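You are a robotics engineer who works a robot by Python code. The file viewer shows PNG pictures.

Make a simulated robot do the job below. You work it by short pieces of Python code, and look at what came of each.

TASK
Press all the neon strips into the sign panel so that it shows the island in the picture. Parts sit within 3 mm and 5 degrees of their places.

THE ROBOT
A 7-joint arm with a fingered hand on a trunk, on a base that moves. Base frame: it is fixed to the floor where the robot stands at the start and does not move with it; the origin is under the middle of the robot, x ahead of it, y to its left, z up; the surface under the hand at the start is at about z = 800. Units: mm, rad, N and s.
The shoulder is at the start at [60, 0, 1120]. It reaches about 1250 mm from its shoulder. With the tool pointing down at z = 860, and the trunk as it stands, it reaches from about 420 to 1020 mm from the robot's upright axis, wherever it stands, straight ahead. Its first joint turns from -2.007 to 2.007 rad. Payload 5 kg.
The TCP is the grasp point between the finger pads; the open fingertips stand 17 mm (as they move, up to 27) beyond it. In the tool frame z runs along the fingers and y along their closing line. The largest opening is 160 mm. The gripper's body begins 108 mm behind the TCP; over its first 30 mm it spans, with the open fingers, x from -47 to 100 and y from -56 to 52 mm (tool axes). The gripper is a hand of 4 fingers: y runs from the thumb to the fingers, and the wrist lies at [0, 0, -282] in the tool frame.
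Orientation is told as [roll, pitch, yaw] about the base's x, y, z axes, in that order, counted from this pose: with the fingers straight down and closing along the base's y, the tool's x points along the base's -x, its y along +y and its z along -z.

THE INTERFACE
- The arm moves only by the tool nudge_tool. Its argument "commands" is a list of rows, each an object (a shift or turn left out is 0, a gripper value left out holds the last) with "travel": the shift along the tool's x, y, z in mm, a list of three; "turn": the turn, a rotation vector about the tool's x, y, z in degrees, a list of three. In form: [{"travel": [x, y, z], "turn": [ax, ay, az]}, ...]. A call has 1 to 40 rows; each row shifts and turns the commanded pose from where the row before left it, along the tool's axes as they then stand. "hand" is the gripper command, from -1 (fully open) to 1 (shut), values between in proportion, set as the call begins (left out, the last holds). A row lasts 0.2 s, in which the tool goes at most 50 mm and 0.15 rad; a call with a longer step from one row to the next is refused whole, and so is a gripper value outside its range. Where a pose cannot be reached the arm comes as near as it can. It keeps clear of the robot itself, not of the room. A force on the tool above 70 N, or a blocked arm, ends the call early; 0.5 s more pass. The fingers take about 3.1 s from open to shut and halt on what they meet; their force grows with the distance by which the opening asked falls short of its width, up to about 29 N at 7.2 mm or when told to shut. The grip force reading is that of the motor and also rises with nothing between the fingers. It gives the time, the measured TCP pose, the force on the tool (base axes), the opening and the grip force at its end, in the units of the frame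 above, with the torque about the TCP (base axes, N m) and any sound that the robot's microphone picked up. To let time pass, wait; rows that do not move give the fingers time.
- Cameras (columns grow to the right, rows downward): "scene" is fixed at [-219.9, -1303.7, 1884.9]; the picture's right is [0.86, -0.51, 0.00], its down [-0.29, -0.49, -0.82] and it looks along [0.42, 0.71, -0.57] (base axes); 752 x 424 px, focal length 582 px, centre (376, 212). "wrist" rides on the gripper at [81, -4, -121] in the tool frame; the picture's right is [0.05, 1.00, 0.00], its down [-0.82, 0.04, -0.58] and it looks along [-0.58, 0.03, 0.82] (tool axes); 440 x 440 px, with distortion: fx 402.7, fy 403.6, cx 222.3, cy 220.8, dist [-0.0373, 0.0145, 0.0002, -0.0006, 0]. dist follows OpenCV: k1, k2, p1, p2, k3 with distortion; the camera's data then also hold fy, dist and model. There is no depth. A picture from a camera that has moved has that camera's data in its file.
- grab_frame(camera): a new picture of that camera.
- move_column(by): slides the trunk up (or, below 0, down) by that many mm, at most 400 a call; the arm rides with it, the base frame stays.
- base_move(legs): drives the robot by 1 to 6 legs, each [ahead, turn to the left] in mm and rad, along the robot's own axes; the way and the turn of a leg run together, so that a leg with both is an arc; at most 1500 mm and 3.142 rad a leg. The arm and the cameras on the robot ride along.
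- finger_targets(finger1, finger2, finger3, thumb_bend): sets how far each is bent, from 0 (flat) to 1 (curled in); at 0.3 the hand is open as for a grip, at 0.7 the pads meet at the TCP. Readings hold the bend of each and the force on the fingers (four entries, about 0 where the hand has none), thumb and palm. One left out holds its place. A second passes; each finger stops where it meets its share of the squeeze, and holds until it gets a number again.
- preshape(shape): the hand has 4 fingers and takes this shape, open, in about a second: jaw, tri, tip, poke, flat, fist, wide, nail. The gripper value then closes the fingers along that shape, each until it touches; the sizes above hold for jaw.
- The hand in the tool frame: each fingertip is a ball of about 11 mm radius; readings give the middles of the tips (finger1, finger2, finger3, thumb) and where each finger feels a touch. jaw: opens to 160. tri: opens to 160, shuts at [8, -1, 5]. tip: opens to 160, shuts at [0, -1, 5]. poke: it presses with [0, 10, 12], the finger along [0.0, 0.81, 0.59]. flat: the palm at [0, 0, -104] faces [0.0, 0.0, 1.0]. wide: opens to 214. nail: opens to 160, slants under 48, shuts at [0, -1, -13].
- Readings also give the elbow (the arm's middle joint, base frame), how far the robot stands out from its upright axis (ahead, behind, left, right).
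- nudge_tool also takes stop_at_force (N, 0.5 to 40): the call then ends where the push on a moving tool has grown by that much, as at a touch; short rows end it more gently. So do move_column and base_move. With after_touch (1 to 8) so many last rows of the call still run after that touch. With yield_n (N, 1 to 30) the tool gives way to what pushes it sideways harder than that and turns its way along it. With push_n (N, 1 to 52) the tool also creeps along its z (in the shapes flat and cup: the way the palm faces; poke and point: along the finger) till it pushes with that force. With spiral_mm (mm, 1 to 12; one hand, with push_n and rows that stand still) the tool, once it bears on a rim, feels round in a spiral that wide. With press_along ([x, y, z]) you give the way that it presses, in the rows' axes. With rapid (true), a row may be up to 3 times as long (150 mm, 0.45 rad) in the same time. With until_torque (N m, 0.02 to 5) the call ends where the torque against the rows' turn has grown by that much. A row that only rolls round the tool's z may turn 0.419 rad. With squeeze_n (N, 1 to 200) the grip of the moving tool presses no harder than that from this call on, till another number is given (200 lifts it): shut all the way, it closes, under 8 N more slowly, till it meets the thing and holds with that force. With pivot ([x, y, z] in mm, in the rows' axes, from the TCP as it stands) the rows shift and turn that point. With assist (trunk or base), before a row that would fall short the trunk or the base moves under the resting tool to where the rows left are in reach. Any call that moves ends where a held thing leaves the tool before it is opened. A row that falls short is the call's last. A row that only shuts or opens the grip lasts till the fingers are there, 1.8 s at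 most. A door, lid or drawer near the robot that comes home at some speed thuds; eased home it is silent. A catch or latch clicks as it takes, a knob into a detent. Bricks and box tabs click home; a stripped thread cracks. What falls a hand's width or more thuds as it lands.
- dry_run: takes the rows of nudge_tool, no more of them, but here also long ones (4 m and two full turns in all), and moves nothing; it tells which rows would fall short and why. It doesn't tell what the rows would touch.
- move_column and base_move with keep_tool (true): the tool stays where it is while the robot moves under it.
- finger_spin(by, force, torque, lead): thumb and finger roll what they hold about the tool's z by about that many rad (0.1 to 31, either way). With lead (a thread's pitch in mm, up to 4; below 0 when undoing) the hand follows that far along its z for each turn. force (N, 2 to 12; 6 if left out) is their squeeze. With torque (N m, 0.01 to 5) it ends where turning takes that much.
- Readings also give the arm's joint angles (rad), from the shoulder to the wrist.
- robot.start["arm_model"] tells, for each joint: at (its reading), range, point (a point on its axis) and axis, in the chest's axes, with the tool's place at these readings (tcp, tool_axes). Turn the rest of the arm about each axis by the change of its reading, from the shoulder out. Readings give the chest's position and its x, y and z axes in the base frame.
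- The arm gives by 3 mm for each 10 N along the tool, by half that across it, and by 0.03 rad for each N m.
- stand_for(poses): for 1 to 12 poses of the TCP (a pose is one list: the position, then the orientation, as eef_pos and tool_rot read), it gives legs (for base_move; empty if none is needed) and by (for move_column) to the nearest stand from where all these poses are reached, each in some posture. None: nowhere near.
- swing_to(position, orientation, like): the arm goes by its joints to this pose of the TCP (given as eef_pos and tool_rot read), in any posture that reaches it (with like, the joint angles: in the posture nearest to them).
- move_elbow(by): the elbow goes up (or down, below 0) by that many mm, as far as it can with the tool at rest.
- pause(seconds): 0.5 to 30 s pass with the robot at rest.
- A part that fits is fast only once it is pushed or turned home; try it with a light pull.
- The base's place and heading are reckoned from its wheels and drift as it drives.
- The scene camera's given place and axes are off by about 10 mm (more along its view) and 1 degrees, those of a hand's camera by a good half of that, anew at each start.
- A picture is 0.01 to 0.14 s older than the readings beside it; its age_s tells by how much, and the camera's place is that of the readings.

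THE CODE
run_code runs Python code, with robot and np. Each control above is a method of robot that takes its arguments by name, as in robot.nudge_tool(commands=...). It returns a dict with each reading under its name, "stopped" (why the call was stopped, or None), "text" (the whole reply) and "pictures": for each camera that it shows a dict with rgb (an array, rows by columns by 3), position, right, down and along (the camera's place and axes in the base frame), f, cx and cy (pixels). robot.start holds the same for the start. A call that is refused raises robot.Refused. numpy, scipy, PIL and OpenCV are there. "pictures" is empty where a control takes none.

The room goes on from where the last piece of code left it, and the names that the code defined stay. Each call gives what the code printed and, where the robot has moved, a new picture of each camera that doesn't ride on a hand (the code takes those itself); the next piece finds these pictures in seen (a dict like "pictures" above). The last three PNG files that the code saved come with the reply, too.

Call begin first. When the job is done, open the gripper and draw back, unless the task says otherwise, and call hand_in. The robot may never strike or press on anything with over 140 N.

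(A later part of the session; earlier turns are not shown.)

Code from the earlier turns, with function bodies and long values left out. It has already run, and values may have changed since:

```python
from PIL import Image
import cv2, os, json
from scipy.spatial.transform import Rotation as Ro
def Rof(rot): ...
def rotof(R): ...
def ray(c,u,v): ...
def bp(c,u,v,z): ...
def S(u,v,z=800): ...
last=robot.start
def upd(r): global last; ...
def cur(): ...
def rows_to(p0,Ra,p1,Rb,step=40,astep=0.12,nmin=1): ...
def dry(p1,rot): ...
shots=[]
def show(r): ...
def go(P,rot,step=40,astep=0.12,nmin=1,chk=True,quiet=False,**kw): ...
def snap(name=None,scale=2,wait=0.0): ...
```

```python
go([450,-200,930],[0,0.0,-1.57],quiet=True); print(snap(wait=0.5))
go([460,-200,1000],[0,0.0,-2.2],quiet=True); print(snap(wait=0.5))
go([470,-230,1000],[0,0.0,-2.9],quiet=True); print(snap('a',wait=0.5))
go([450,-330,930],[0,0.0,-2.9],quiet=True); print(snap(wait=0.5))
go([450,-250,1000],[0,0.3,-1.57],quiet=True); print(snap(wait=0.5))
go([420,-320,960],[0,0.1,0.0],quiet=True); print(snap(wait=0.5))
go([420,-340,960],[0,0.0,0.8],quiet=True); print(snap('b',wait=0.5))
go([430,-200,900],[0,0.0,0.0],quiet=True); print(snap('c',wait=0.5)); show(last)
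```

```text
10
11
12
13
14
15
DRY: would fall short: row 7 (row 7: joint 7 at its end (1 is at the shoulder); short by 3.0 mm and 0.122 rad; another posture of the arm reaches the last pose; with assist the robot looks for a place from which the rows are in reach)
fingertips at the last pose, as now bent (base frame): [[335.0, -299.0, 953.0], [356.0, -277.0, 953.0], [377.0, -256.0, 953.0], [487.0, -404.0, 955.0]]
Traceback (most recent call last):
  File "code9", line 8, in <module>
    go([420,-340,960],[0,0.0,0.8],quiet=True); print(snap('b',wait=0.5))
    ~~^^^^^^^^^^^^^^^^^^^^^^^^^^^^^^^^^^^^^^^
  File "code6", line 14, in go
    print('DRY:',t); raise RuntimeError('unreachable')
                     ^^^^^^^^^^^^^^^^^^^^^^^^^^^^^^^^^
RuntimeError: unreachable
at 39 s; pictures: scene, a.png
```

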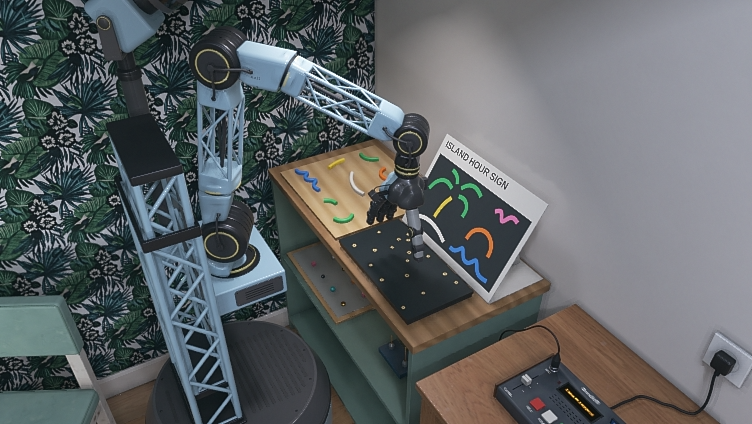

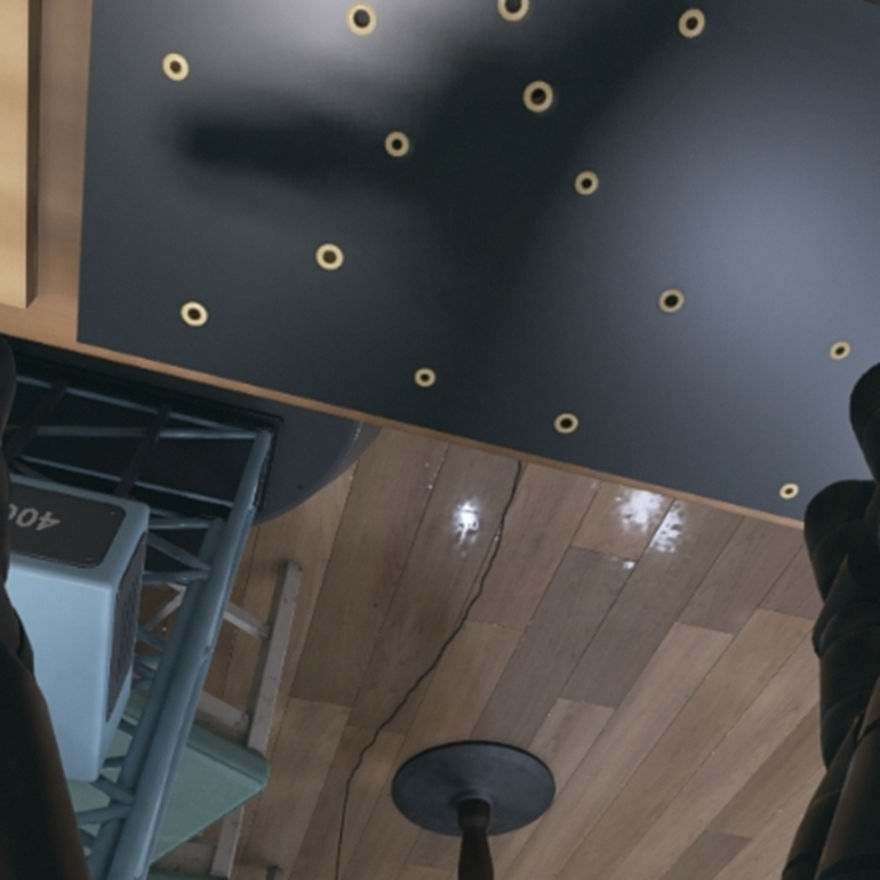

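```python
go([430,-200,900],[0,0.0,0.0],quiet=True); print(snap(wait=0.5))
from scipy import ndimage as ndi
from scipy.optimize import least_squares
def rings(c):
    im=c['rgb'].astype(float)
    up=cv2.resize(im,None,fx=4,fy=4,interpolation=cv2.INTER_CUBIC)
    y=(up[...,0]+up[...,1])/2-up[...,2]
    lum=(up[...,0]+up[...,1])/2
    m=(y>12)&(lum>70)
    lab,n=ndi.label(m); out=[]
    for i,sl in enumerate(ndi.find_objects(lab)):
        h=sl[0].stop-sl[0].start;w=sl[1].stop-sl[1].start
        if not(12<h<200 and 12<w<200): continue
        pad=10
        y0,y1,x0,x1=sl[0].start-pad,sl[0].stop+pad,sl[1].start-pad,sl[1].stop+pad
        if y0<0 or x0<0 or y1>1760 or x1>1760: continue
        L=lum[y0:y1,x0:x1]; mm=lab[y0:y1,x0:x1]==i+1
        border=np.concatenate([L[0],L[-1],L[:,0],L[:,-1]])
        bg=np.median(border); fg=np.percentile(L[mm],75)
        if fg-bg<35 or border.std()>12: continue
        b=(L>(bg+fg)/2)
        l2,n2=ndi.label(b); k=np.bincount(l2[mm&b]).argmax(); b=l2==k
        f=ndi.binary_fill_holes(b)
        if (f&~b).sum()<4: continue
        cs,_=cv2.findContours(f.astype(np.uint8),cv2.RETR_EXTERNAL,cv2.CHAIN_APPROX_NONE)
        e=cv2.fitEllipse(cs[0])
        if abs(np.pi*(e[1][0]+1)*(e[1][1]+1)/4/f.sum()-1)>0.08: continue
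        cy,cx=ndi.center_of_mass(f)
        out.append(((cx+x0+0.5)/4-0.5,(cy+y0+0.5)/4-0.5,(max(e[1])+1)/4,(f&~b).sum()/f.sum()))
    return out
for i,c in enumerate(shots):
    c['rings']=rings(c) if i>=3 else []
    print(i,len(c['rings']),end='; ')
H0=np.array([bp(shots[3],u,v,818) for u,v,_,_ in shots[3]['rings']]); print(H0.round(1))
# nominal mount
for i in [3,8,12]:
    c=shots[i];R=Rof(c['rot'])
    print(R.T@(c['position']-c['eef']),R.T@c['right'],R.T@c['down'],R.T@c['along'])
```

```text
16
0 0; 1 0; 2 0; 3 18; 4 10; 5 14; 6 11; 7 15; 8 16; 9 17; 10 16; 11 16; 12 12; 13 6; 14 16; 15 14; 16 10; [[ 364.8 -436.8  818. ]
 [ 369.9 -319.3  818. ]
 [ 374.3 -251.5  818. ]
 [ 375.6 -151.1  818. ]
 [ 416.4 -200.1  818. ]
 [ 439.  -418.1  818. ]
 [ 438.6 -338.4  818. ]
 [ 466.3 -214.5  818. ]
 [ 473.2 -286.7  818. ]
 [ 469.7 -133.   818. ]
 [ 497.  -258.3  818. ]
 [ 503.2 -192.   818. ]
 [ 522.2 -239.9  818. ]
 [ 532.4 -385.4  818. ]
 [ 525.6 -208.8  818. ]
 [ 538.6 -428.6  818. ]
 [ 534.6 -300.2  818. ]
 [ 540.1 -185.4  818. ]]
[  81.03440809   -4.1756243  -121.94100569] [0.05157589 0.99874976 0.00296839] [-0.81411069  0.04374363 -0.57903233] [-0.57842834  0.02743268  0.81532855]
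[  82.13068661   -2.97068899 -122.01793034] [5.17068324e-02 9.98648496e-01 8.51707250e-04] [-0.81504524  0.04271942 -0.57781533] [-0.57710029  0.02918864  0.81612331]
[  81.26193828   -4.26292238 -120.25213046] [0.05376717 0.99854515 0.00137048] [-0.81498363  0.04472609 -0.57774472] [-0.57709446  0.02990628  0.81610652]
at 41 s; pictures: scene
```

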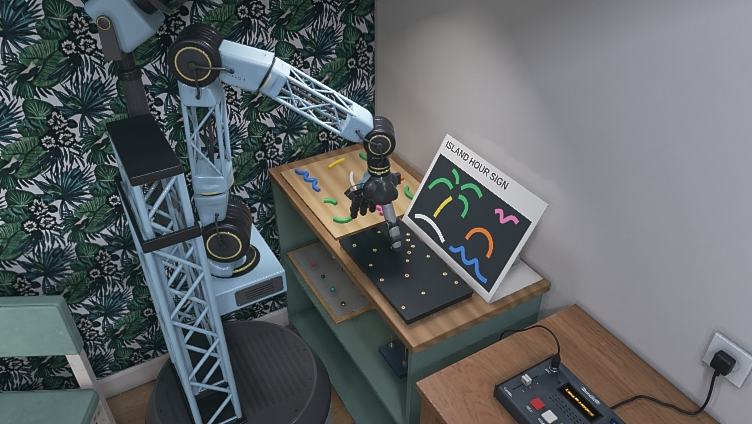

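```python
K=np.array([[402.7,0,222.3],[0,403.6,220.8],[0,0,1]]); D=np.array([-0.0373,0.0145,0.0002,-0.0006,0.])
def proj(Rc,pc,X):
    Y=(np.atleast_2d(X)-pc)@Rc
    x=Y[:,0]/Y[:,2];y=Y[:,1]/Y[:,2];r2=x*x+y*y
    k=1+D[0]*r2+D[1]*r2*r2
    xd=x*k+2*D[2]*x*y+D[3]*(r2+2*x*x); yd=y*k+D[2]*(r2+2*y*y)+2*D[3]*x*y
    return np.c_[K[0,0]*xd+K[0,2],K[1,1]*yd+K[1,2]]
def camR(c):
    M=np.c_[c['right'],c['down'],c['along']]; U,_,Vt=np.linalg.svd(M); return U@Vt
def match(c,H,Rc=None,pc=None,tol=14):
    if Rc is None: Rc,pc=camR(c),np.array(c['position'])
    uv=proj(Rc,pc,H); rs=np.array([r[:2] for r in c['rings']])
    if len(rs)==0: return []
    d=np.linalg.norm(rs[:,None]-uv[None],axis=2)
    off=np.median(rs-uv[d.argmin(1)],axis=0)
    d=np.linalg.norm(rs[:,None]-off-uv[None],axis=2)
    return [(int(d[k].argmin()),rs[k],c['rings'][k]) for k in range(len(rs)) if d[k].min()<tol]
ids=list(range(3,17))
for i in ids: shots[i]['m']=match(shots[i],H0)
print([len(shots[i]['m']) for i in ids])
def rv(v): return Ro.from_rotvec(v).as_matrix()
def BA(ids,src,sp=0.5,sr=0.002):
    n=len(ids)
    def base(c):
        if src=='cam': return camR(c),np.array(c['position'])
        R=Rof(c['rot']); return R@RcN,c['eef']+R@pcN
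    B=[base(shots[i]) for i in ids]
    def unpack(x):
        return x[:3],x[3:6],np.c_[x[6:42].reshape(18,2),np.full(18,x[42])],x[43:].reshape(n,6)
    def f(x):
        dp,dr,H,E=unpack(x); res=[]
        for k,i in enumerate(ids):
            Rb,pb=B[k]
            Rt=Rb@RcN.T; pt=pb-Rt@pcN
            Rt=rv(E[k,3:])@Rt; pt=pt+E[k,:3]
            Rc=Rt@RcN@rv(dr); pc=pt+Rt@(pcN+dp)
            m=shots[i]['m']
            res.append(((proj(Rc,pc,H[[a[0] for a in m]])-np.array([a[1] for a in m]))/0.15).ravel())
        res.append((E[:,:3]/sp).ravel()); res.append((E[:,3:]/sr).ravel()); res.append(dp/6); res.append(dr/0.015)
        return np.concatenate(res)
    x0=np.r_[np.zeros(6),H0[:,:2].ravel(),818,np.zeros(6*n)]
    so=least_squares(f,x0,loss='soft_l1',f_scale=2,x_scale='jac')
    dp,dr,H,E=unpack(so.x)
    cov=np.linalg.inv(so.jac.T@so.jac); sd=np.sqrt(np.diag(cov))
    nres=sum(2*len(shots[i]['m']) for i in ids)
    print(src,'cost',so.cost,'px rms',0.15*np.sqrt(np.mean(so.fun[:nres]**2)),'dp',dp.round(2),sd[:3].round(2),'dr',np.degrees(dr).round(2),np.degrees(sd[3:6]).round(2),'z',H[0,2].round(2),sd[42].round(2))
    print(' E sd',E.std(0).round(4))
    return dp,dr,H,E
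pcs=[];Rcs=[]
for c in shots:
    R=Rof(c['rot']); pcs.append(R.T@(c['position']-c['eef'])); Rcs.append(R.T@camR(c))
pcN=np.mean(pcs,0); RcN=Ro.from_matrix(Rcs).mean().as_matrix()
print(pcN,np.std(pcs,0),np.std((Ro.from_matrix(Rcs)*Ro.from_matrix(RcN).inv()).as_rotvec(),0))
o1=BA(ids,'cam'); o2=BA(ids,'eef')
print(o1[3].round(4))
print(o1[2].round(1))
```

```text
[18, 10, 14, 11, 15, 16, 17, 16, 16, 12, 6, 16, 14, 10]
[  80.69377109   -4.38208473 -121.17804364] [0.7230897  0.97982409 0.87699043] [0.00122232 0.00106766 0.00142785]
cam cost 36.557416391752874 px rms 0.0457043112483557 dp [-2.38  2.19 -1.92] [0.34 0.3  0.94] dr [ 0.11 -0.35  0.18] [0.04 0.06 0.1 ] z 824.79 0.94
 E sd [0.2787 0.541  0.4935 0.0007 0.0006 0.0012]
eef cost 35.965116394993075 px rms 0.045137849409338134 dp [-2.27  2.64 -3.19] [0.35 0.3  0.94] dr [ 0.12 -0.36  0.2 ] [0.04 0.07 0.1 ] z 826.05 0.95
 E sd [0.3729 0.397  0.5691 0.0009 0.0006 0.001 ]
[[-2.2410e-01  4.6140e-01 -7.3890e-01  8.0000e-04  1.1000e-03 -1.3000e-03]
 [ 1.5030e-01  2.8110e-01  6.4140e-01 -1.1000e-03 -4.0000e-04  7.0000e-04]
 [ 1.1620e-01 -5.4300e-02  3.6960e-01  1.0000e-03 -1.0000e-04  8.0000e-04]
 [ 1.1360e-01  5.3000e-03 -5.6090e-01 -8.0000e-04 -0.0000e+00 -1.0000e-03]
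 [-6.9900e-02 -5.7230e-01 -3.0160e-01 -6.0000e-04 -4.0000e-04 -2.0000e-04]
 [-2.4500e-01 -1.2199e+00 -5.9510e-01 -0.0000e+00 -5.0000e-04 -1.4000e-03]
 [ 2.2400e-01  3.7210e-01 -1.3730e-01  3.0000e-04  4.0000e-04 -3.0000e-04]
 [-6.2260e-01  9.9060e-01  2.1120e-01 -1.0000e-04 -9.0000e-04  1.0000e-04]
 [-1.5930e-01 -1.4090e-01  2.0540e-01  0.0000e+00  0.0000e+00  9.0000e-04]
 [ 1.4690e-01 -3.7390e-01  7.8490e-01 -7.0000e-04  1.0000e-04 -2.3000e-03]
 [ 2.2960e-01 -1.4240e-01 -6.6990e-01  3.0000e-04  3.0000e-04  1.0000e-04]
 [-1.2640e-01  2.9320e-01  8.8600e-02  9.0000e-04 -8.0000e-04  5.0000e-04]
 [ 5.9230e-01 -6.0170e-01  6.1150e-01 -9.0000e-04  5.0000e-04  2.0000e-04]
 [-1.3800e-01  4.9240e-01  5.4500e-02 -6.0000e-04 -9.0000e-04  2.5000e-03]]
[[ 366.  -433.1  824.8]
 [ 371.7 -317.2  824.8]
 [ 376.4 -250.6  824.8]
 [ 378.3 -152.2  824.8]
 [ 417.9 -200.3  824.8]
 [ 439.1 -414.9  824.8]
 [ 439.1 -336.4  824.8]
 [ 466.8 -214.7  824.8]
 [ 473.4 -285.6  824.8]
 [ 470.6 -134.9  824.8]
 [ 496.8 -257.9  824.8]
 [ 503.1 -192.9  824.8]
 [ 521.7 -240.   824.8]
 [ 531.1 -383.   824.8]
 [ 525.1 -209.5  824.8]
 [ 537.  -425.6  824.8]
 [ 533.6 -299.2  824.8]
 [ 539.4 -186.6  824.8]]
at 41 s; pictures: none, as the robot has not moved
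```

```python
dp=(o1[0]+o2[0])/2; dr=(o1[1]+o2[1])/2; H=(o1[2]+o2[2])/2
pcT=pcN+dp; RcT=RcN@rv(dr)
def toolpose(c):
    Ra=camR(c)@RcN.T; pa=np.array(c['position'])-Ra@pcN
    Rb=Rof(c['rot']); pb=c['eef']
    return (pa+pb)/2,Ro.from_matrix([Ra,Rb]).mean().as_matrix()
def campose(c):
    if 'Rc' in c: return c['Rc'],c['pc']
    p,R=toolpose(c); return R@RcT,p+R@pcT
def rayc(uv):
    x=cv2.undistortPoints(np.array(uv,float).reshape(-1,1,2),K,D).reshape(-1,2)
    return np.c_[x,np.ones(len(x))]
def BP(c,uv,z):
    Rc,pc=campose(c); d=rayc(uv)@Rc.T
    return pc+d*((z-pc[2])/d[:,2])[:,None]
def tri(obs):
    A=np.zeros((3,3));b=np.zeros(3);L=[]
    for i,uv in obs:
        Rc,pc=campose(shots[i]); d=Rc@rayc(uv)[0]; d/=np.linalg.norm(d); M=np.eye(3)-np.outer(d,d);A+=M;b+=M@pc;L.append((M,pc))
    X=np.linalg.solve(A,b); return X.round(1),[round(float(np.linalg.norm(M@(X-pc))),1) for M,pc in L]
h=lambda u,v:(u/2-0.25,v/2-0.25)
print('tray corner',tri([(2,h(44,74)),(4,h(643,232)),(9,h(137,231)),(3,h(769,244))]))
print('tray corner2',tri([(0,h(774,86)),(1,h(591,99))]))
print('pink end',tri([(2,h(124,541)),(4,h(677,697)),(9,h(692,171))]))
for k in range(18):
    ds=[]
    for i in ids:
        for a in shots[i]['m']:
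            if a[0]==k:
                Rc,pc=campose(shots[i]); zc=((H[k]-pc)@Rc)[2]; ds.append((a[2][2]*zc/403,a[2][3]))
    print(k,H[k].round(1),np.median(ds,0).round(2))
go([450,-100,1000],[0,0,-0.5],quiet=True)
go([520,120,1000],[0,0,-1.57],quiet=True)
go([500,150,900],[0.6,0,-1.57][0:1]*0+[0,-0.55,-1.57]); print(snap('a',wait=0.5))
```

```text
tray corner (array([353.8, -80.1, 812.3]), [0.7, 0.3, 0.5, 0.4])
tray corner2 (array([353.8, 344.9, 811.1]), [0.6, 0.6])
pink end (array([527.7, -51.9, 816.4]), [0.6, 0.9, 0.4])
0 [ 366.  -433.   825.4] [8.68 0.24]
1 [ 371.7 -317.1  825.4] [10.06  0.31]
2 [ 376.4 -250.5  825.4] [8.71 0.22]
3 [ 378.3 -152.1  825.4] [10.47  0.31]
4 [ 418.  -200.2  825.4] [10.34  0.28]
5 [ 439.1 -414.8  825.4] [8.73 0.19]
6 [ 439.1 -336.3  825.4] [10.19  0.28]
7 [ 466.9 -214.6  825.4] [8.64 0.19]
8 [ 473.4 -285.5  825.4] [8.68 0.2 ]
9 [ 470.7 -134.9  825.4] [8.71 0.18]
10 [ 496.8 -257.8  825.4] [10.36  0.27]
11 [ 503.1 -192.8  825.4] [10.56  0.26]
12 [ 521.7 -239.9  825.4] [10.38  0.27]
13 [ 531.1 -383.   825.4] [10.39  0.24]
14 [ 525.1 -209.4  825.4] [10.51  0.26]
15 [ 537.  -425.5  825.4] [8.8  0.14]
16 [ 533.6 -299.1  825.4] [8.84 0.17]
17 [ 539.4 -186.6  825.4] [9.   0.19]
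t 46.0 pos [498.4, 151.4, 900.9] rot [0.009, -0.547, -1.577] F [-0.7, 0.2, -0.2] T [0.03, 0.0, 0.01] gap 160.0 ff 0.1 stop None
17
at 46 s; pictures: scene, a.png
```

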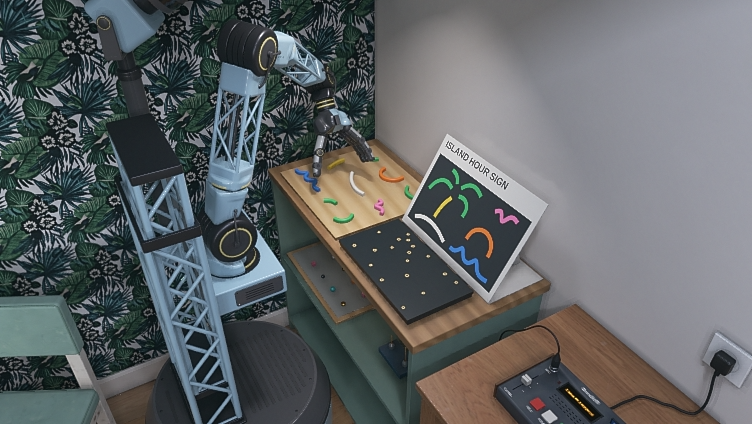

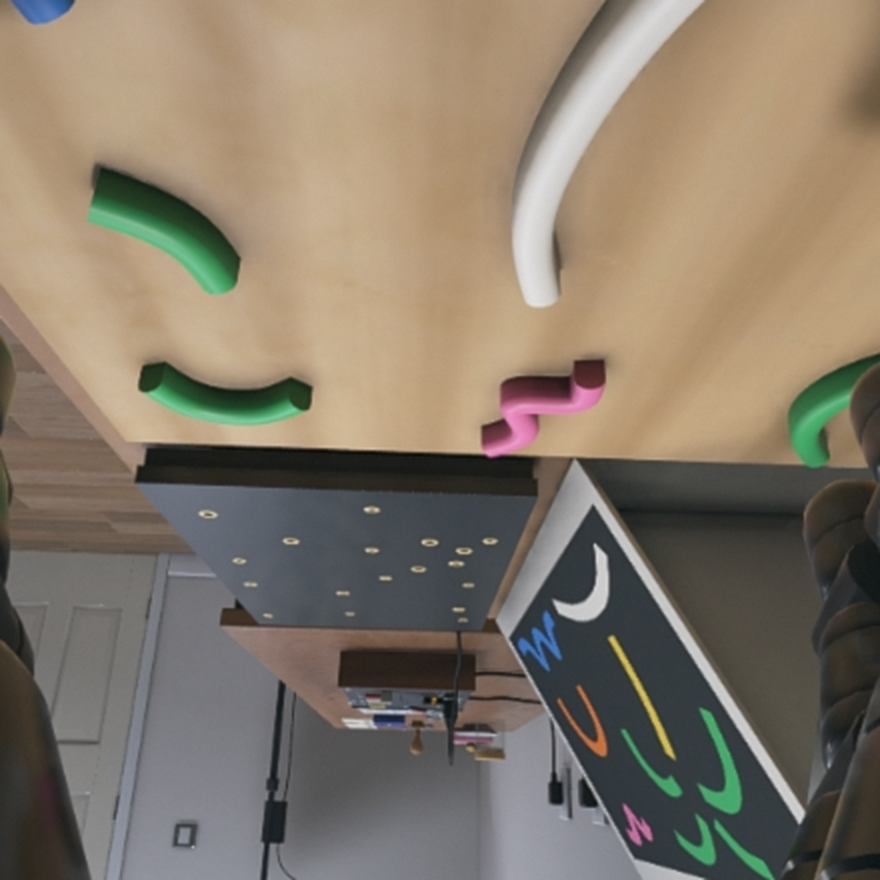

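```python
ZP=825.4
pNL=BP(shots[4],[h(577,217)],ZP)[0]; pFL=BP(shots[4],[h(535,775)],ZP)[0]; pNR=BP(shots[5],[h(14,199)],ZP)[0]; pFR=BP(shots[6],[h(66,212)],ZP)[0]
print(pNL,pFL,pNR,pFR)
go([520,120,1000],[0,0,-1.57],quiet=True)
go([470,60,1000],[0,0.2,-0.5],quiet=True)
views=[([420,0,900],0.6),([420,130,900],0.6),([420,260,900],0.6),([520,290,900],0.5),([520,150,900],0.5),([520,20,900],0.5),([590,30,910],0.3),([590,150,910],0.3),([590,270,910],0.3)]
for P,pt in views:
    go(P,[0,pt,0],quiet=True); print(snap(wait=0.5),end=' ')
show(last)
im=np.vstack([np.hstack([shots[18+3*j+i]['rgb'] for i in range(3)]) for j in range(3)])
Image.fromarray(im).save('a.png')
```

```text
[ 351.58378775 -105.82460623  825.4       ] [ 555.95562812 -105.9549099   825.4       ] [ 351.29556437 -474.90381731  825.4       ] [ 556.95316735 -475.46522787  825.4       ]
18 19 20 21 22 23 24 25 26 t 65.3 pos [588.5, 269.7, 909.7] rot [-0.002, 0.299, -0.002] F [0.3, -0.7, 0.0] T [-0.01, -0.01, 0.01] gap 160.0 ff 0.0 stop None
at 65 s; pictures: scene, a.png
```

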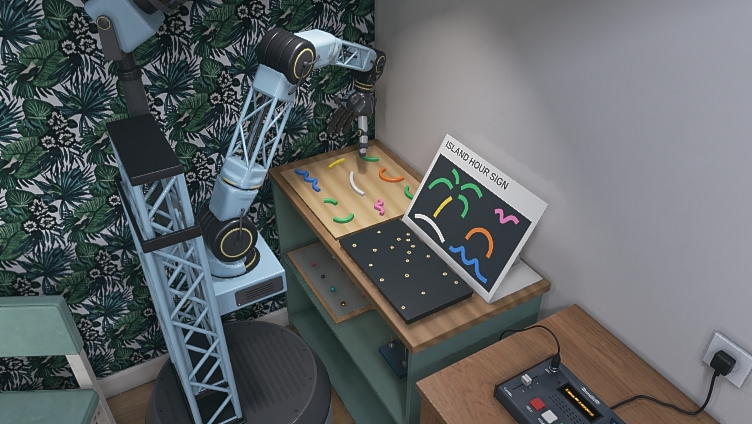

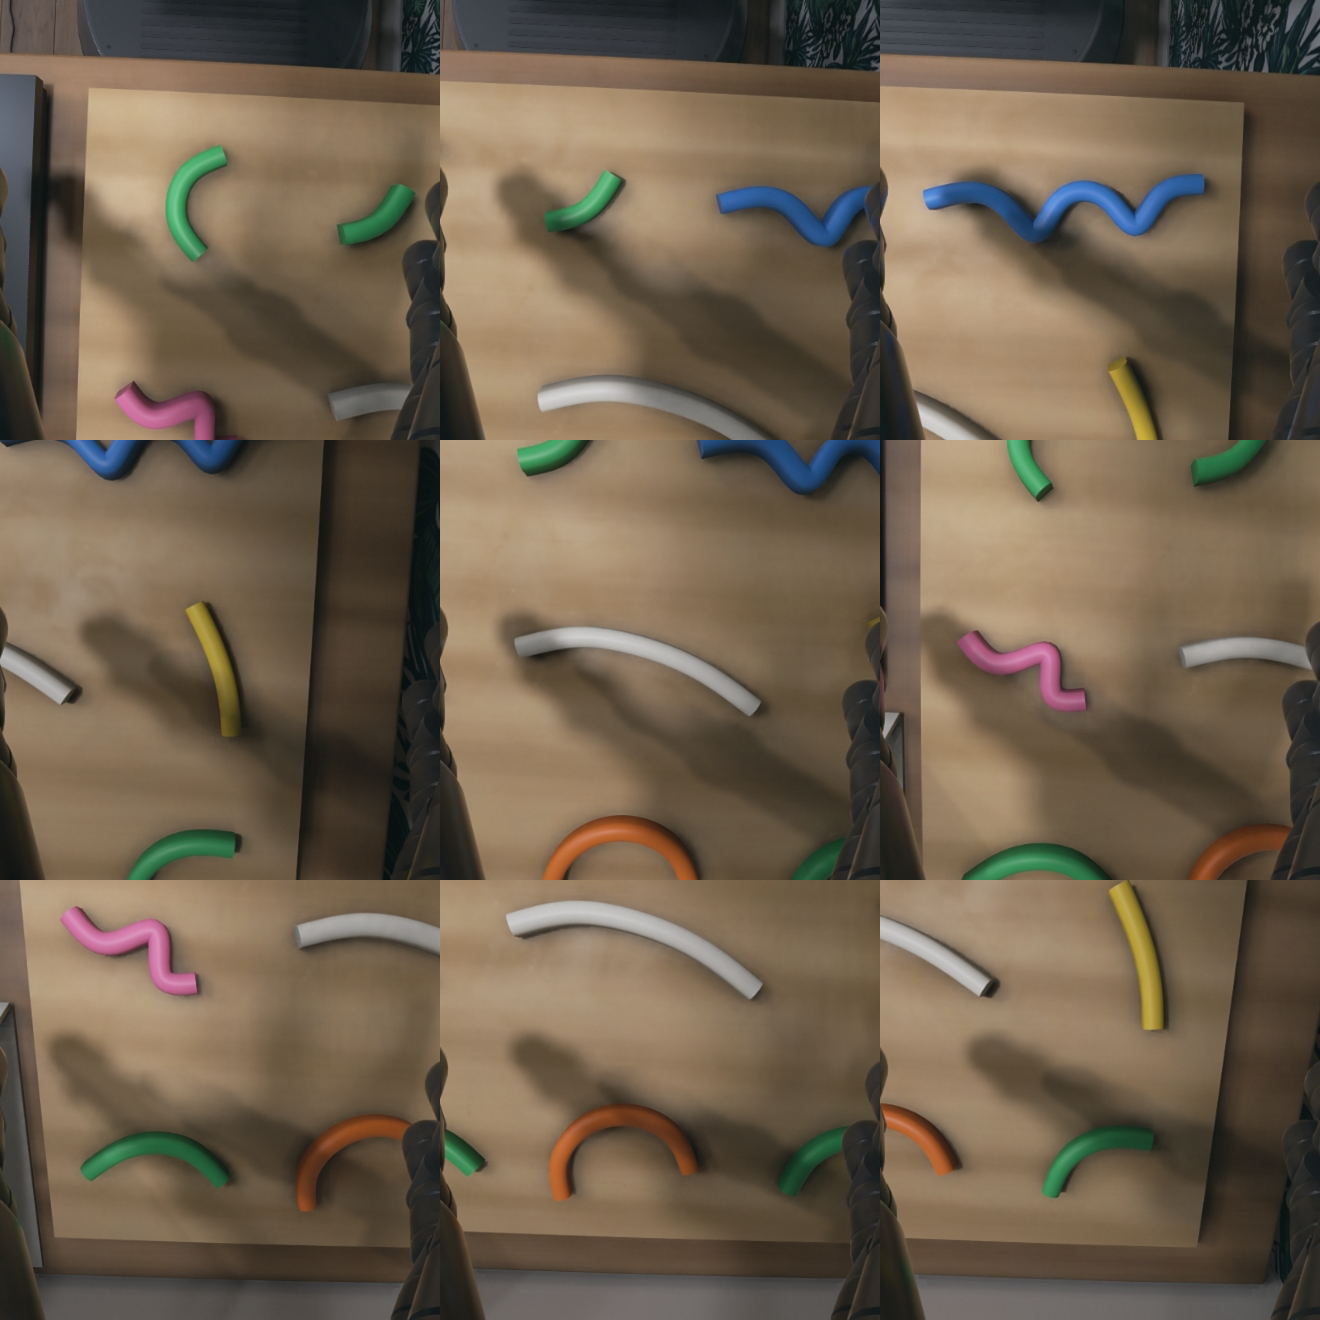

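```python
def samp(im,uv): 
    uv=np.asarray(uv,np.float32)
    return cv2.remap(im.astype(np.float32),uv[...,0],uv[...,1],cv2.INTER_CUBIC)
def edge_line(c,a,b,w=4,n=40,t0=0.05,t1=0.95):
    g=c['rgb'].astype(float).mean(2); a=np.array(a);b=np.array(b); d=(b-a)/np.linalg.norm(b-a); nn=np.array([-d[1],d[0]]); pts=[]
    for t in np.linspace(t0,t1,n):
        o=np.linspace(-w,w,81); uv=(a+t*(b-a))[None]+o[:,None]*nn
        v=samp(g,uv[None])[0]; gr=np.abs(np.gradient(v)); k=gr.argmax(); sl=slice(max(0,k-15),k+16)
        pts.append(a+t*(b-a)+nn*np.sum(o[sl]*gr[sl])/gr[sl].sum())
    X=rayc(pts); _,_,Vt=np.linalg.svd(X); return Vt[-1]
c=shots[6]
lb=edge_line(c,h(36,259),h(711,285)); ll=edge_line(c,h(711,285),h(738,673)); lt=edge_line(c,h(738,673),h(45,654)); lr=edge_line(c,h(36,259),h(25,345))
def X(a,b): v=np.cross(a,b); return v/v[2]
cn=np.array([X(lb,ll),X(lb,lr),X(lt,lr),X(lt,ll)])  # NL NR FR FL
# fit a rigid rectangle
def frect(x):
    R=rv(x[:3]); P=np.array([[0,0,0],[370,0,0],[370,x[6],0],[0,x[6],0]])@R.T+x[3:6]; u=P/P[:,2:]
    return 403*np.r_[(u[0]-cn[0])[:2],(u[1]-cn[1])[:2],(u[3]-cn[3])[:2],u[2]@lt/np.linalg.norm(lt[:2]),0.1*u[2]@lr/np.linalg.norm(lr[:2])]
so=least_squares(frect,[0,3.14,0,150,-100,450,205]); so2=least_squares(frect,[3.14*0,3.0,0.5,150,-100,450,205]); print(so.x,so.fun.round(2),so2.x)
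xr=so.x; print(rv(xr[:3]))
SC=4
gx,gy=np.meshgrid(np.arange(0,370,1/SC),np.arange(205,0,-1/SC))
P=np.c_[gx.ravel(),gy.ravel()*xr[6]/205,0*gx.ravel()]@rv(xr[:3]).T+xr[3:6]
card=samp(c['rgb'],proj(np.eye(3),np.zeros(3),P).reshape(gx.shape+(2,))).clip(0,255).astype(np.uint8)
PX0,PY0=351.4,-105.6
def toCard(Xw): Xw=np.atleast_2d(Xw); return np.c_[(PY0-Xw[:,1])*SC,(205-(Xw[:,0]-PX0))*SC]
ov=card.copy()
big=[1,3,4,6,10,11,12,13,14]
for k,u in enumerate(toCard(H)):
    cv2.circle(ov,tuple(u.round().astype(int).tolist()),11 if k in big else 7,(255,0,0),2); cv2.putText(ov,str(k),tuple((u+14).round().astype(int).tolist()),0,0.8,(255,255,0),2)
Image.fromarray(ov).save('a.png')
def ortho(c,x0,x1,y0,y1,z,sc=4):
    gy,gx=np.meshgrid(np.arange(y1,y0,-1/sc),np.arange(x1,x0,-1/sc))
    Rc,pc=campose(c)
    return samp(c['rgb'],proj(Rc,pc,np.c_[gx.ravel(),gy.ravel(),np.full(gx.size,z)]).reshape(gx.shape+(2,))).clip(0,255).astype(np.uint8)
xs=[(360,480),(480,610),(610,730)]; ys=[(200,345),(60,200),(-80,60)]
idx=[[20,19,18],[21,22,23],[26,25,24]]
im=np.vstack([np.hstack([ortho(shots[idx[j][i]],*xs[j],*ys[i],818,3) for i in range(3)]) for j in (2,1,0)])
Image.fromarray(im).save('b.png')
```

```text
[-5.05931137e-02  3.08455434e+00 -4.46112919e-01  1.46388025e+02
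 -8.68258210e+01  4.40966119e+02  2.06139293e+02] [ 0.02 -0.    0.02  0.   -0.02 -0.02  0.02 -0.14] [-5.05931137e-02  3.08455434e+00 -4.46112919e-01  1.46388025e+02
 -8.68258210e+01  4.40966119e+02  2.06139293e+02]
[[-0.99917223 -0.02860774  0.02892145]
 [-0.03562977  0.95851276 -0.28281407]
 [-0.0196309  -0.28361043 -0.95873862]]
at 65 s; pictures: a.png, b.png
```

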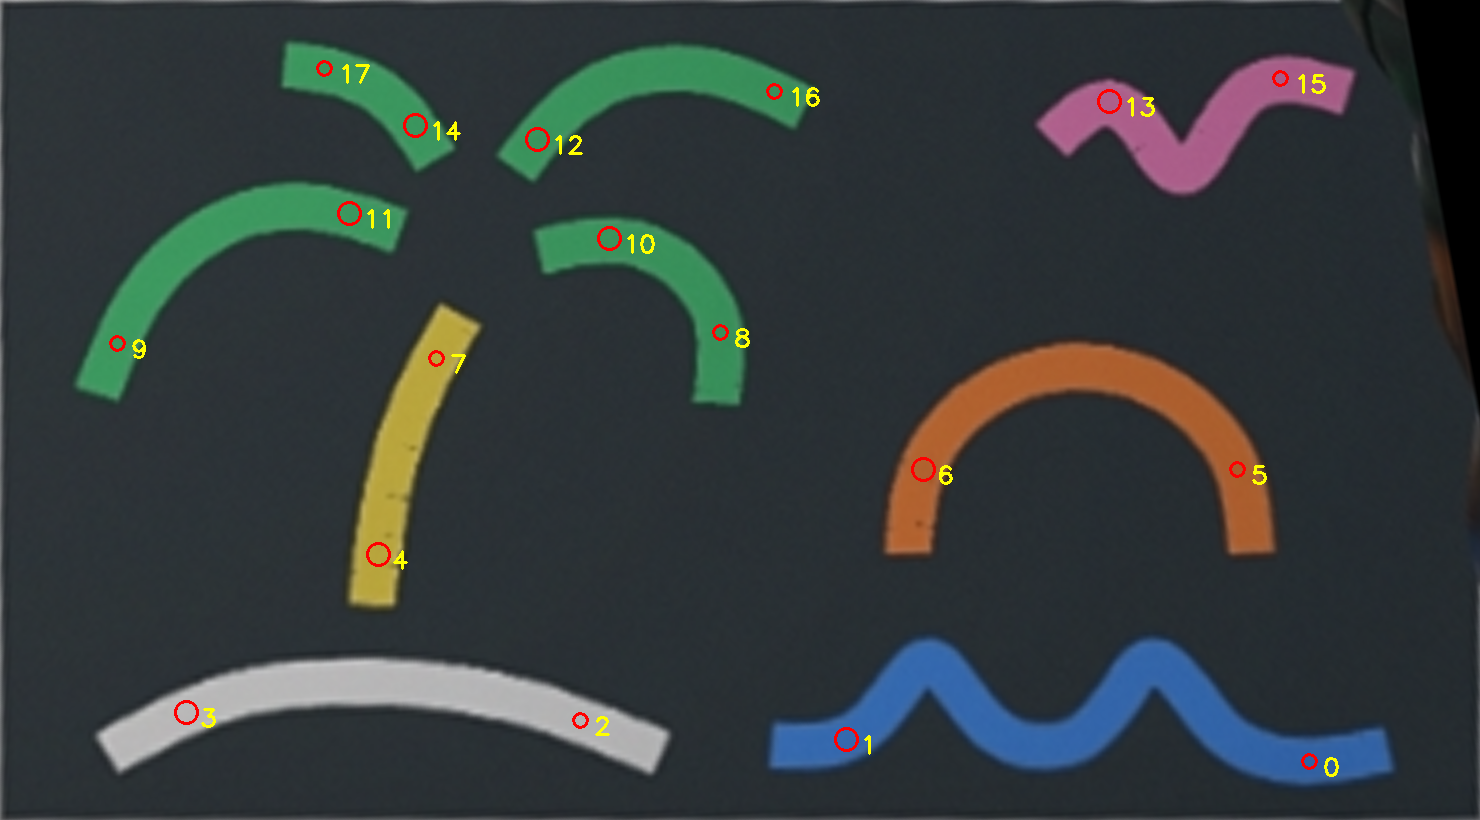

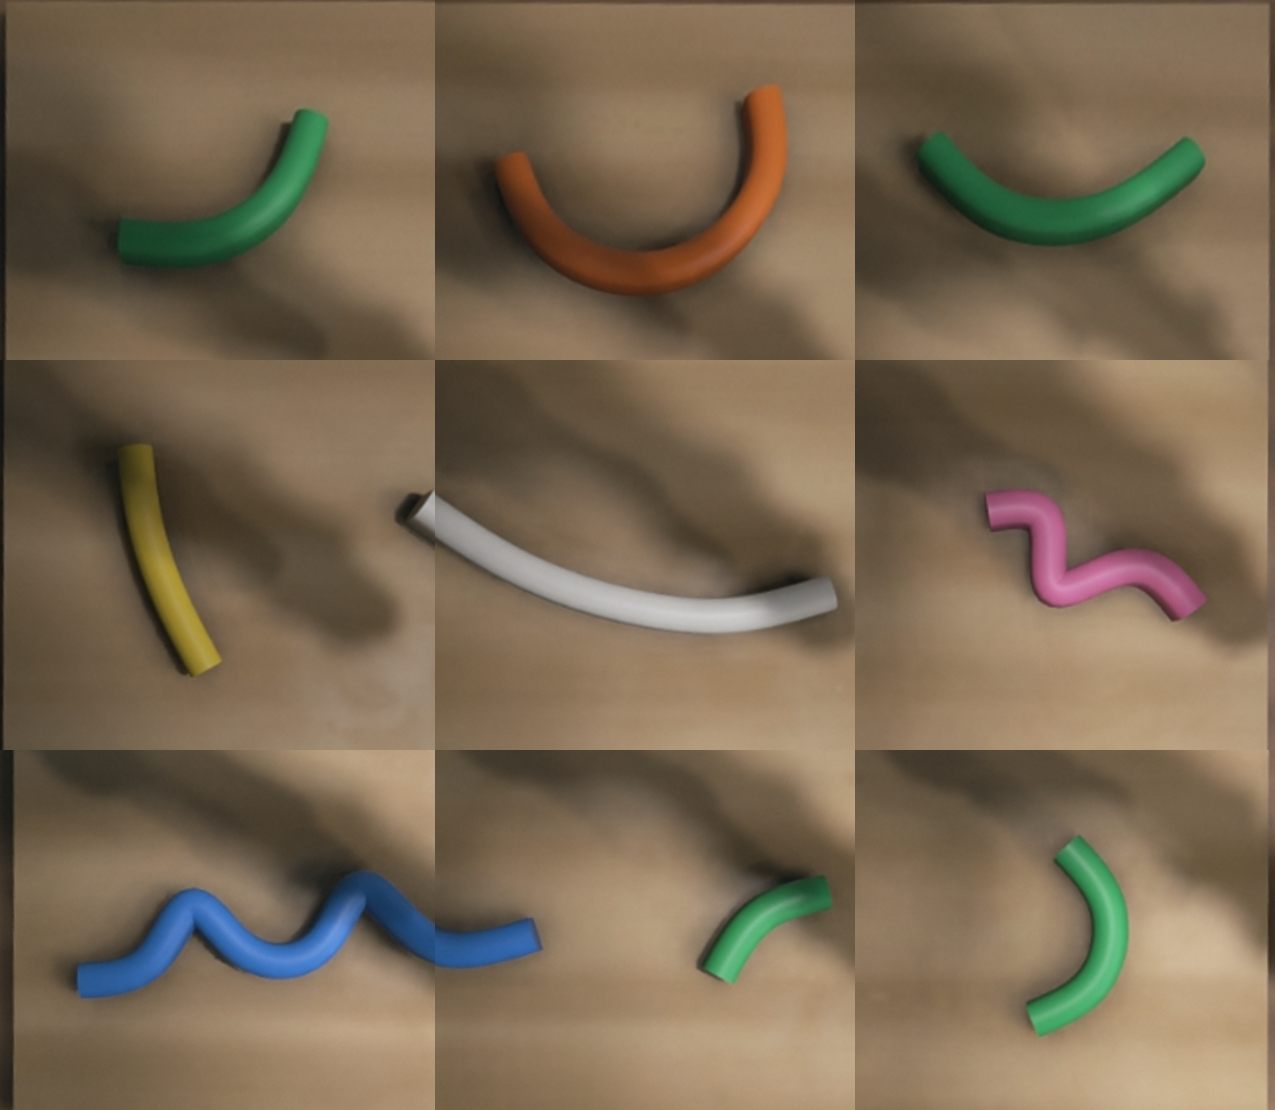

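```python
print('card corner',tri([(3,h(677,708)),(6,h(711,285)),(9,h(832,363)),(17,h(594,505))]))
print('card outer',tri([(3,h(694,672)),(6,h(732,251)),(9,h(793,297)),(17,h(577,459))]))
Rc,pc=campose(shots[6]); Rcard=Rc@rv(xr[:3]); print(Rcard.round(3), pc+Rc@xr[3:6])
from scipy.interpolate import splprep,splev
from scipy.spatial import cKDTree
cl0=dict(
 blue=([(771,746),(815,747),(846,738),(890,700),(929,660),(970,702),(1005,738),(1042,748),(1080,735),(1115,698),(1154,660),(1200,712),(1250,750),(1309,761),(1388,749)],(1,0)),
 white=([(108,753),(186,713),(270,688),(360,681),(470,690),(580,720),(662,752)],(3,2)),
 yellow=([(372,605),(378,554),(400,440),(436,358),(461,314)],(4,7)),
 orange=([(908,554),(923,469),(985,395),(1080,366),(1175,395),(1237,469),(1251,554)],(6,5)),
 pink=([(1052,140),(1080,114),(1109,102),(1145,130),(1183,170),(1228,118),(1280,78),(1348,92)],(13,15)),
 gL=([(399,231),(349,213),(290,205),(220,225),(160,275),(117,343),(97,394)],(11,9)),
 gS=([(435,160),(415,126),(375,88),(324,68),(285,64)],(14,17)),
 gT=([(516,168),(537,139),(600,88),(680,67),(740,78),(774,92),(807,108)],(12,16)),
 gR=([(539,251),(575,243),(609,239),(665,255),(705,290),(720,332),(717,403)],(10,8)))
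cg=card.astype(float); bgc=np.median(cg.reshape(-1,3),0)
def resamp(P,ds):
    s=np.r_[0,np.cumsum(np.linalg.norm(np.diff(P,axis=0),axis=1))]; t=np.linspace(0,s[-1],int(s[-1]/ds)+1)
    return np.c_[np.interp(t,s,P[:,0]),np.interp(t,s,P[:,1])]
def spl(C,n=400):
    tck,u=splprep(C.T,s=0,k=3); return np.array(splev(np.linspace(0,1,n),tck)).T
def ext(P,e,ds):
    t0=P[0]-P[2];t0/=np.linalg.norm(t0);t1=P[-1]-P[-3];t1/=np.linalg.norm(t1); k=np.arange(1,int(e/ds)+1)*ds
    return np.vstack([P[0]+k[::-1,None]*t0,P,P[-1]+k[:,None]*t1]),len(k)
def sd2(P,Q,ds,e):
    E,k=ext(P,e,ds); d,j=cKDTree(E).query(Q); j=np.clip(j,1,len(E)-2); T=E[j+1]-E[j-1];T/=np.linalg.norm(T,axis=1)[:,None]
    v=Q-E[j]; a=(v*T).sum(1); L=np.linalg.norm(np.diff(P,axis=0),axis=1).sum(); s=(j-k)*L/(len(P)-1)+a
    dd=np.sqrt(np.maximum((v*v).sum(1)-np.clip(a,-ds,ds)**2,0))
    return dd,np.maximum(-s,s-L)
models={}; ov=card.copy()
for n,(C,hp) in cl0.items():
    C=np.array(C,float); P=resamp(spl(C),1)
    col=np.median(samp(cg,P[None])[0],0); a=((cg-bgc)@(col-bgc))/((col-bgc)@(col-bgc))
    lab,_=ndi.label(a>0.5); m=lab==lab[int(P[len(P)//2,1]),int(P[len(P)//2,0])]; m=ndi.binary_fill_holes(m)
    Q=max(cv2.findContours(m.astype(np.uint8),cv2.RETR_EXTERNAL,cv2.CHAIN_APPROX_NONE)[0],key=len)[:,0].astype(float)[::2]
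    C=resamp(P,28 if n in('pink','blue') else 45); C0=C.copy()
    def f(x):
        C=x[:-1].reshape(-1,2); P=resamp(spl(C),1); d,e=sd2(P,Q,1,40)
        sp=np.linalg.norm(np.diff(C,axis=0),axis=1)
        return np.r_[np.maximum(d-x[-1],e+0.5),0.2*np.diff(sp),0.3*np.diff(C,3,axis=0).ravel()]
    so=least_squares(f,np.r_[C.ravel(),23],loss='soft_l1',diff_step=1e-4,max_nfev=30)
    P=resamp(spl(so.x[:-1].reshape(-1,2)),1)
    W=np.c_[PX0+205-P[:,1]/SC,PY0-P[:,0]/SC]
    hh=H[list(hp),:2]; d,j=cKDTree(W).query(hh)
    print(n,'w',round((so.x[-1]+0.5)/2,2),'rms',round(np.sqrt(np.mean(so.fun[:len(Q)]**2))/4,2),'L',len(P)/4,'hole off',(hh-W[j]).round(2).tolist(),'s',j/4,(len(P)-j)/4)
    models[n]=dict(W=W,holes=hp)
    cv2.polylines(ov,[P.round().astype(np.int32)],False,(255,0,0),1)
Image.fromarray(ov).save('a.png')
```

```text
card corner (array([ 586.2, -109.7,  827.6]), [0.6, 0.0, 0.1, 0.6])
card outer (array([575.3, -95.4, 807.8]), [0.8, 0.6, 0.2, 0.3])
[[ 0.     0.498 -0.867]
 [-1.    -0.001 -0.001]
 [-0.001  0.867  0.498]] [ 572.05922481 -118.64926592  849.3637964 ]
blue w 11.33 rms 0.1 L 190.0 hole off [[-0.26, -0.04], [-0.28, 0.05]] s [ 19. 170.] [171.  20.]
white w 11.43 rms 0.13 L 145.0 hole off [[0.04, -0.03], [0.12, 0.06]] s [ 22.25 123.  ] [122.75  22.  ]
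yellow w 11.55 rms 0.15 L 77.0 hole off [[0.05, -0.41], [-0.06, -0.12]] s [12.75 64.25] [64.25 12.75]
orange w 11.45 rms 0.12 L 142.25 hole off [[-0.11, -0.13], [-0.11, -0.04]] s [ 21.5  120.75] [120.75  21.5 ]
pink w 11.34 rms 0.11 L 96.0 hole off [[0.5, -0.1], [0.43, -0.09]] s [17.75 78.25] [78.25 17.75]
gL w 11.47 rms 0.12 L 100.5 hole off [[0.23, -0.12], [-0.13, -0.17]] s [13.5 86.5] [87. 14.]
gS w 11.45 rms 0.11 L 47.5 hole off [[0.39, -0.32], [0.41, -0.2]] s [ 9.75 37.25] [37.75 10.25]
gT w 11.35 rms 0.1 L 84.0 hole off [[-0.11, 0.02], [0.51, -0.21]] s [ 9.5  75.25] [74.5   8.75]
gR w 11.42 rms 0.13 L 74.75 hole off [[0.49, 0.03], [-0.05, -0.18]] s [18.   56.75] [56.75 18.  ]
at 65 s; pictures: a.png
```

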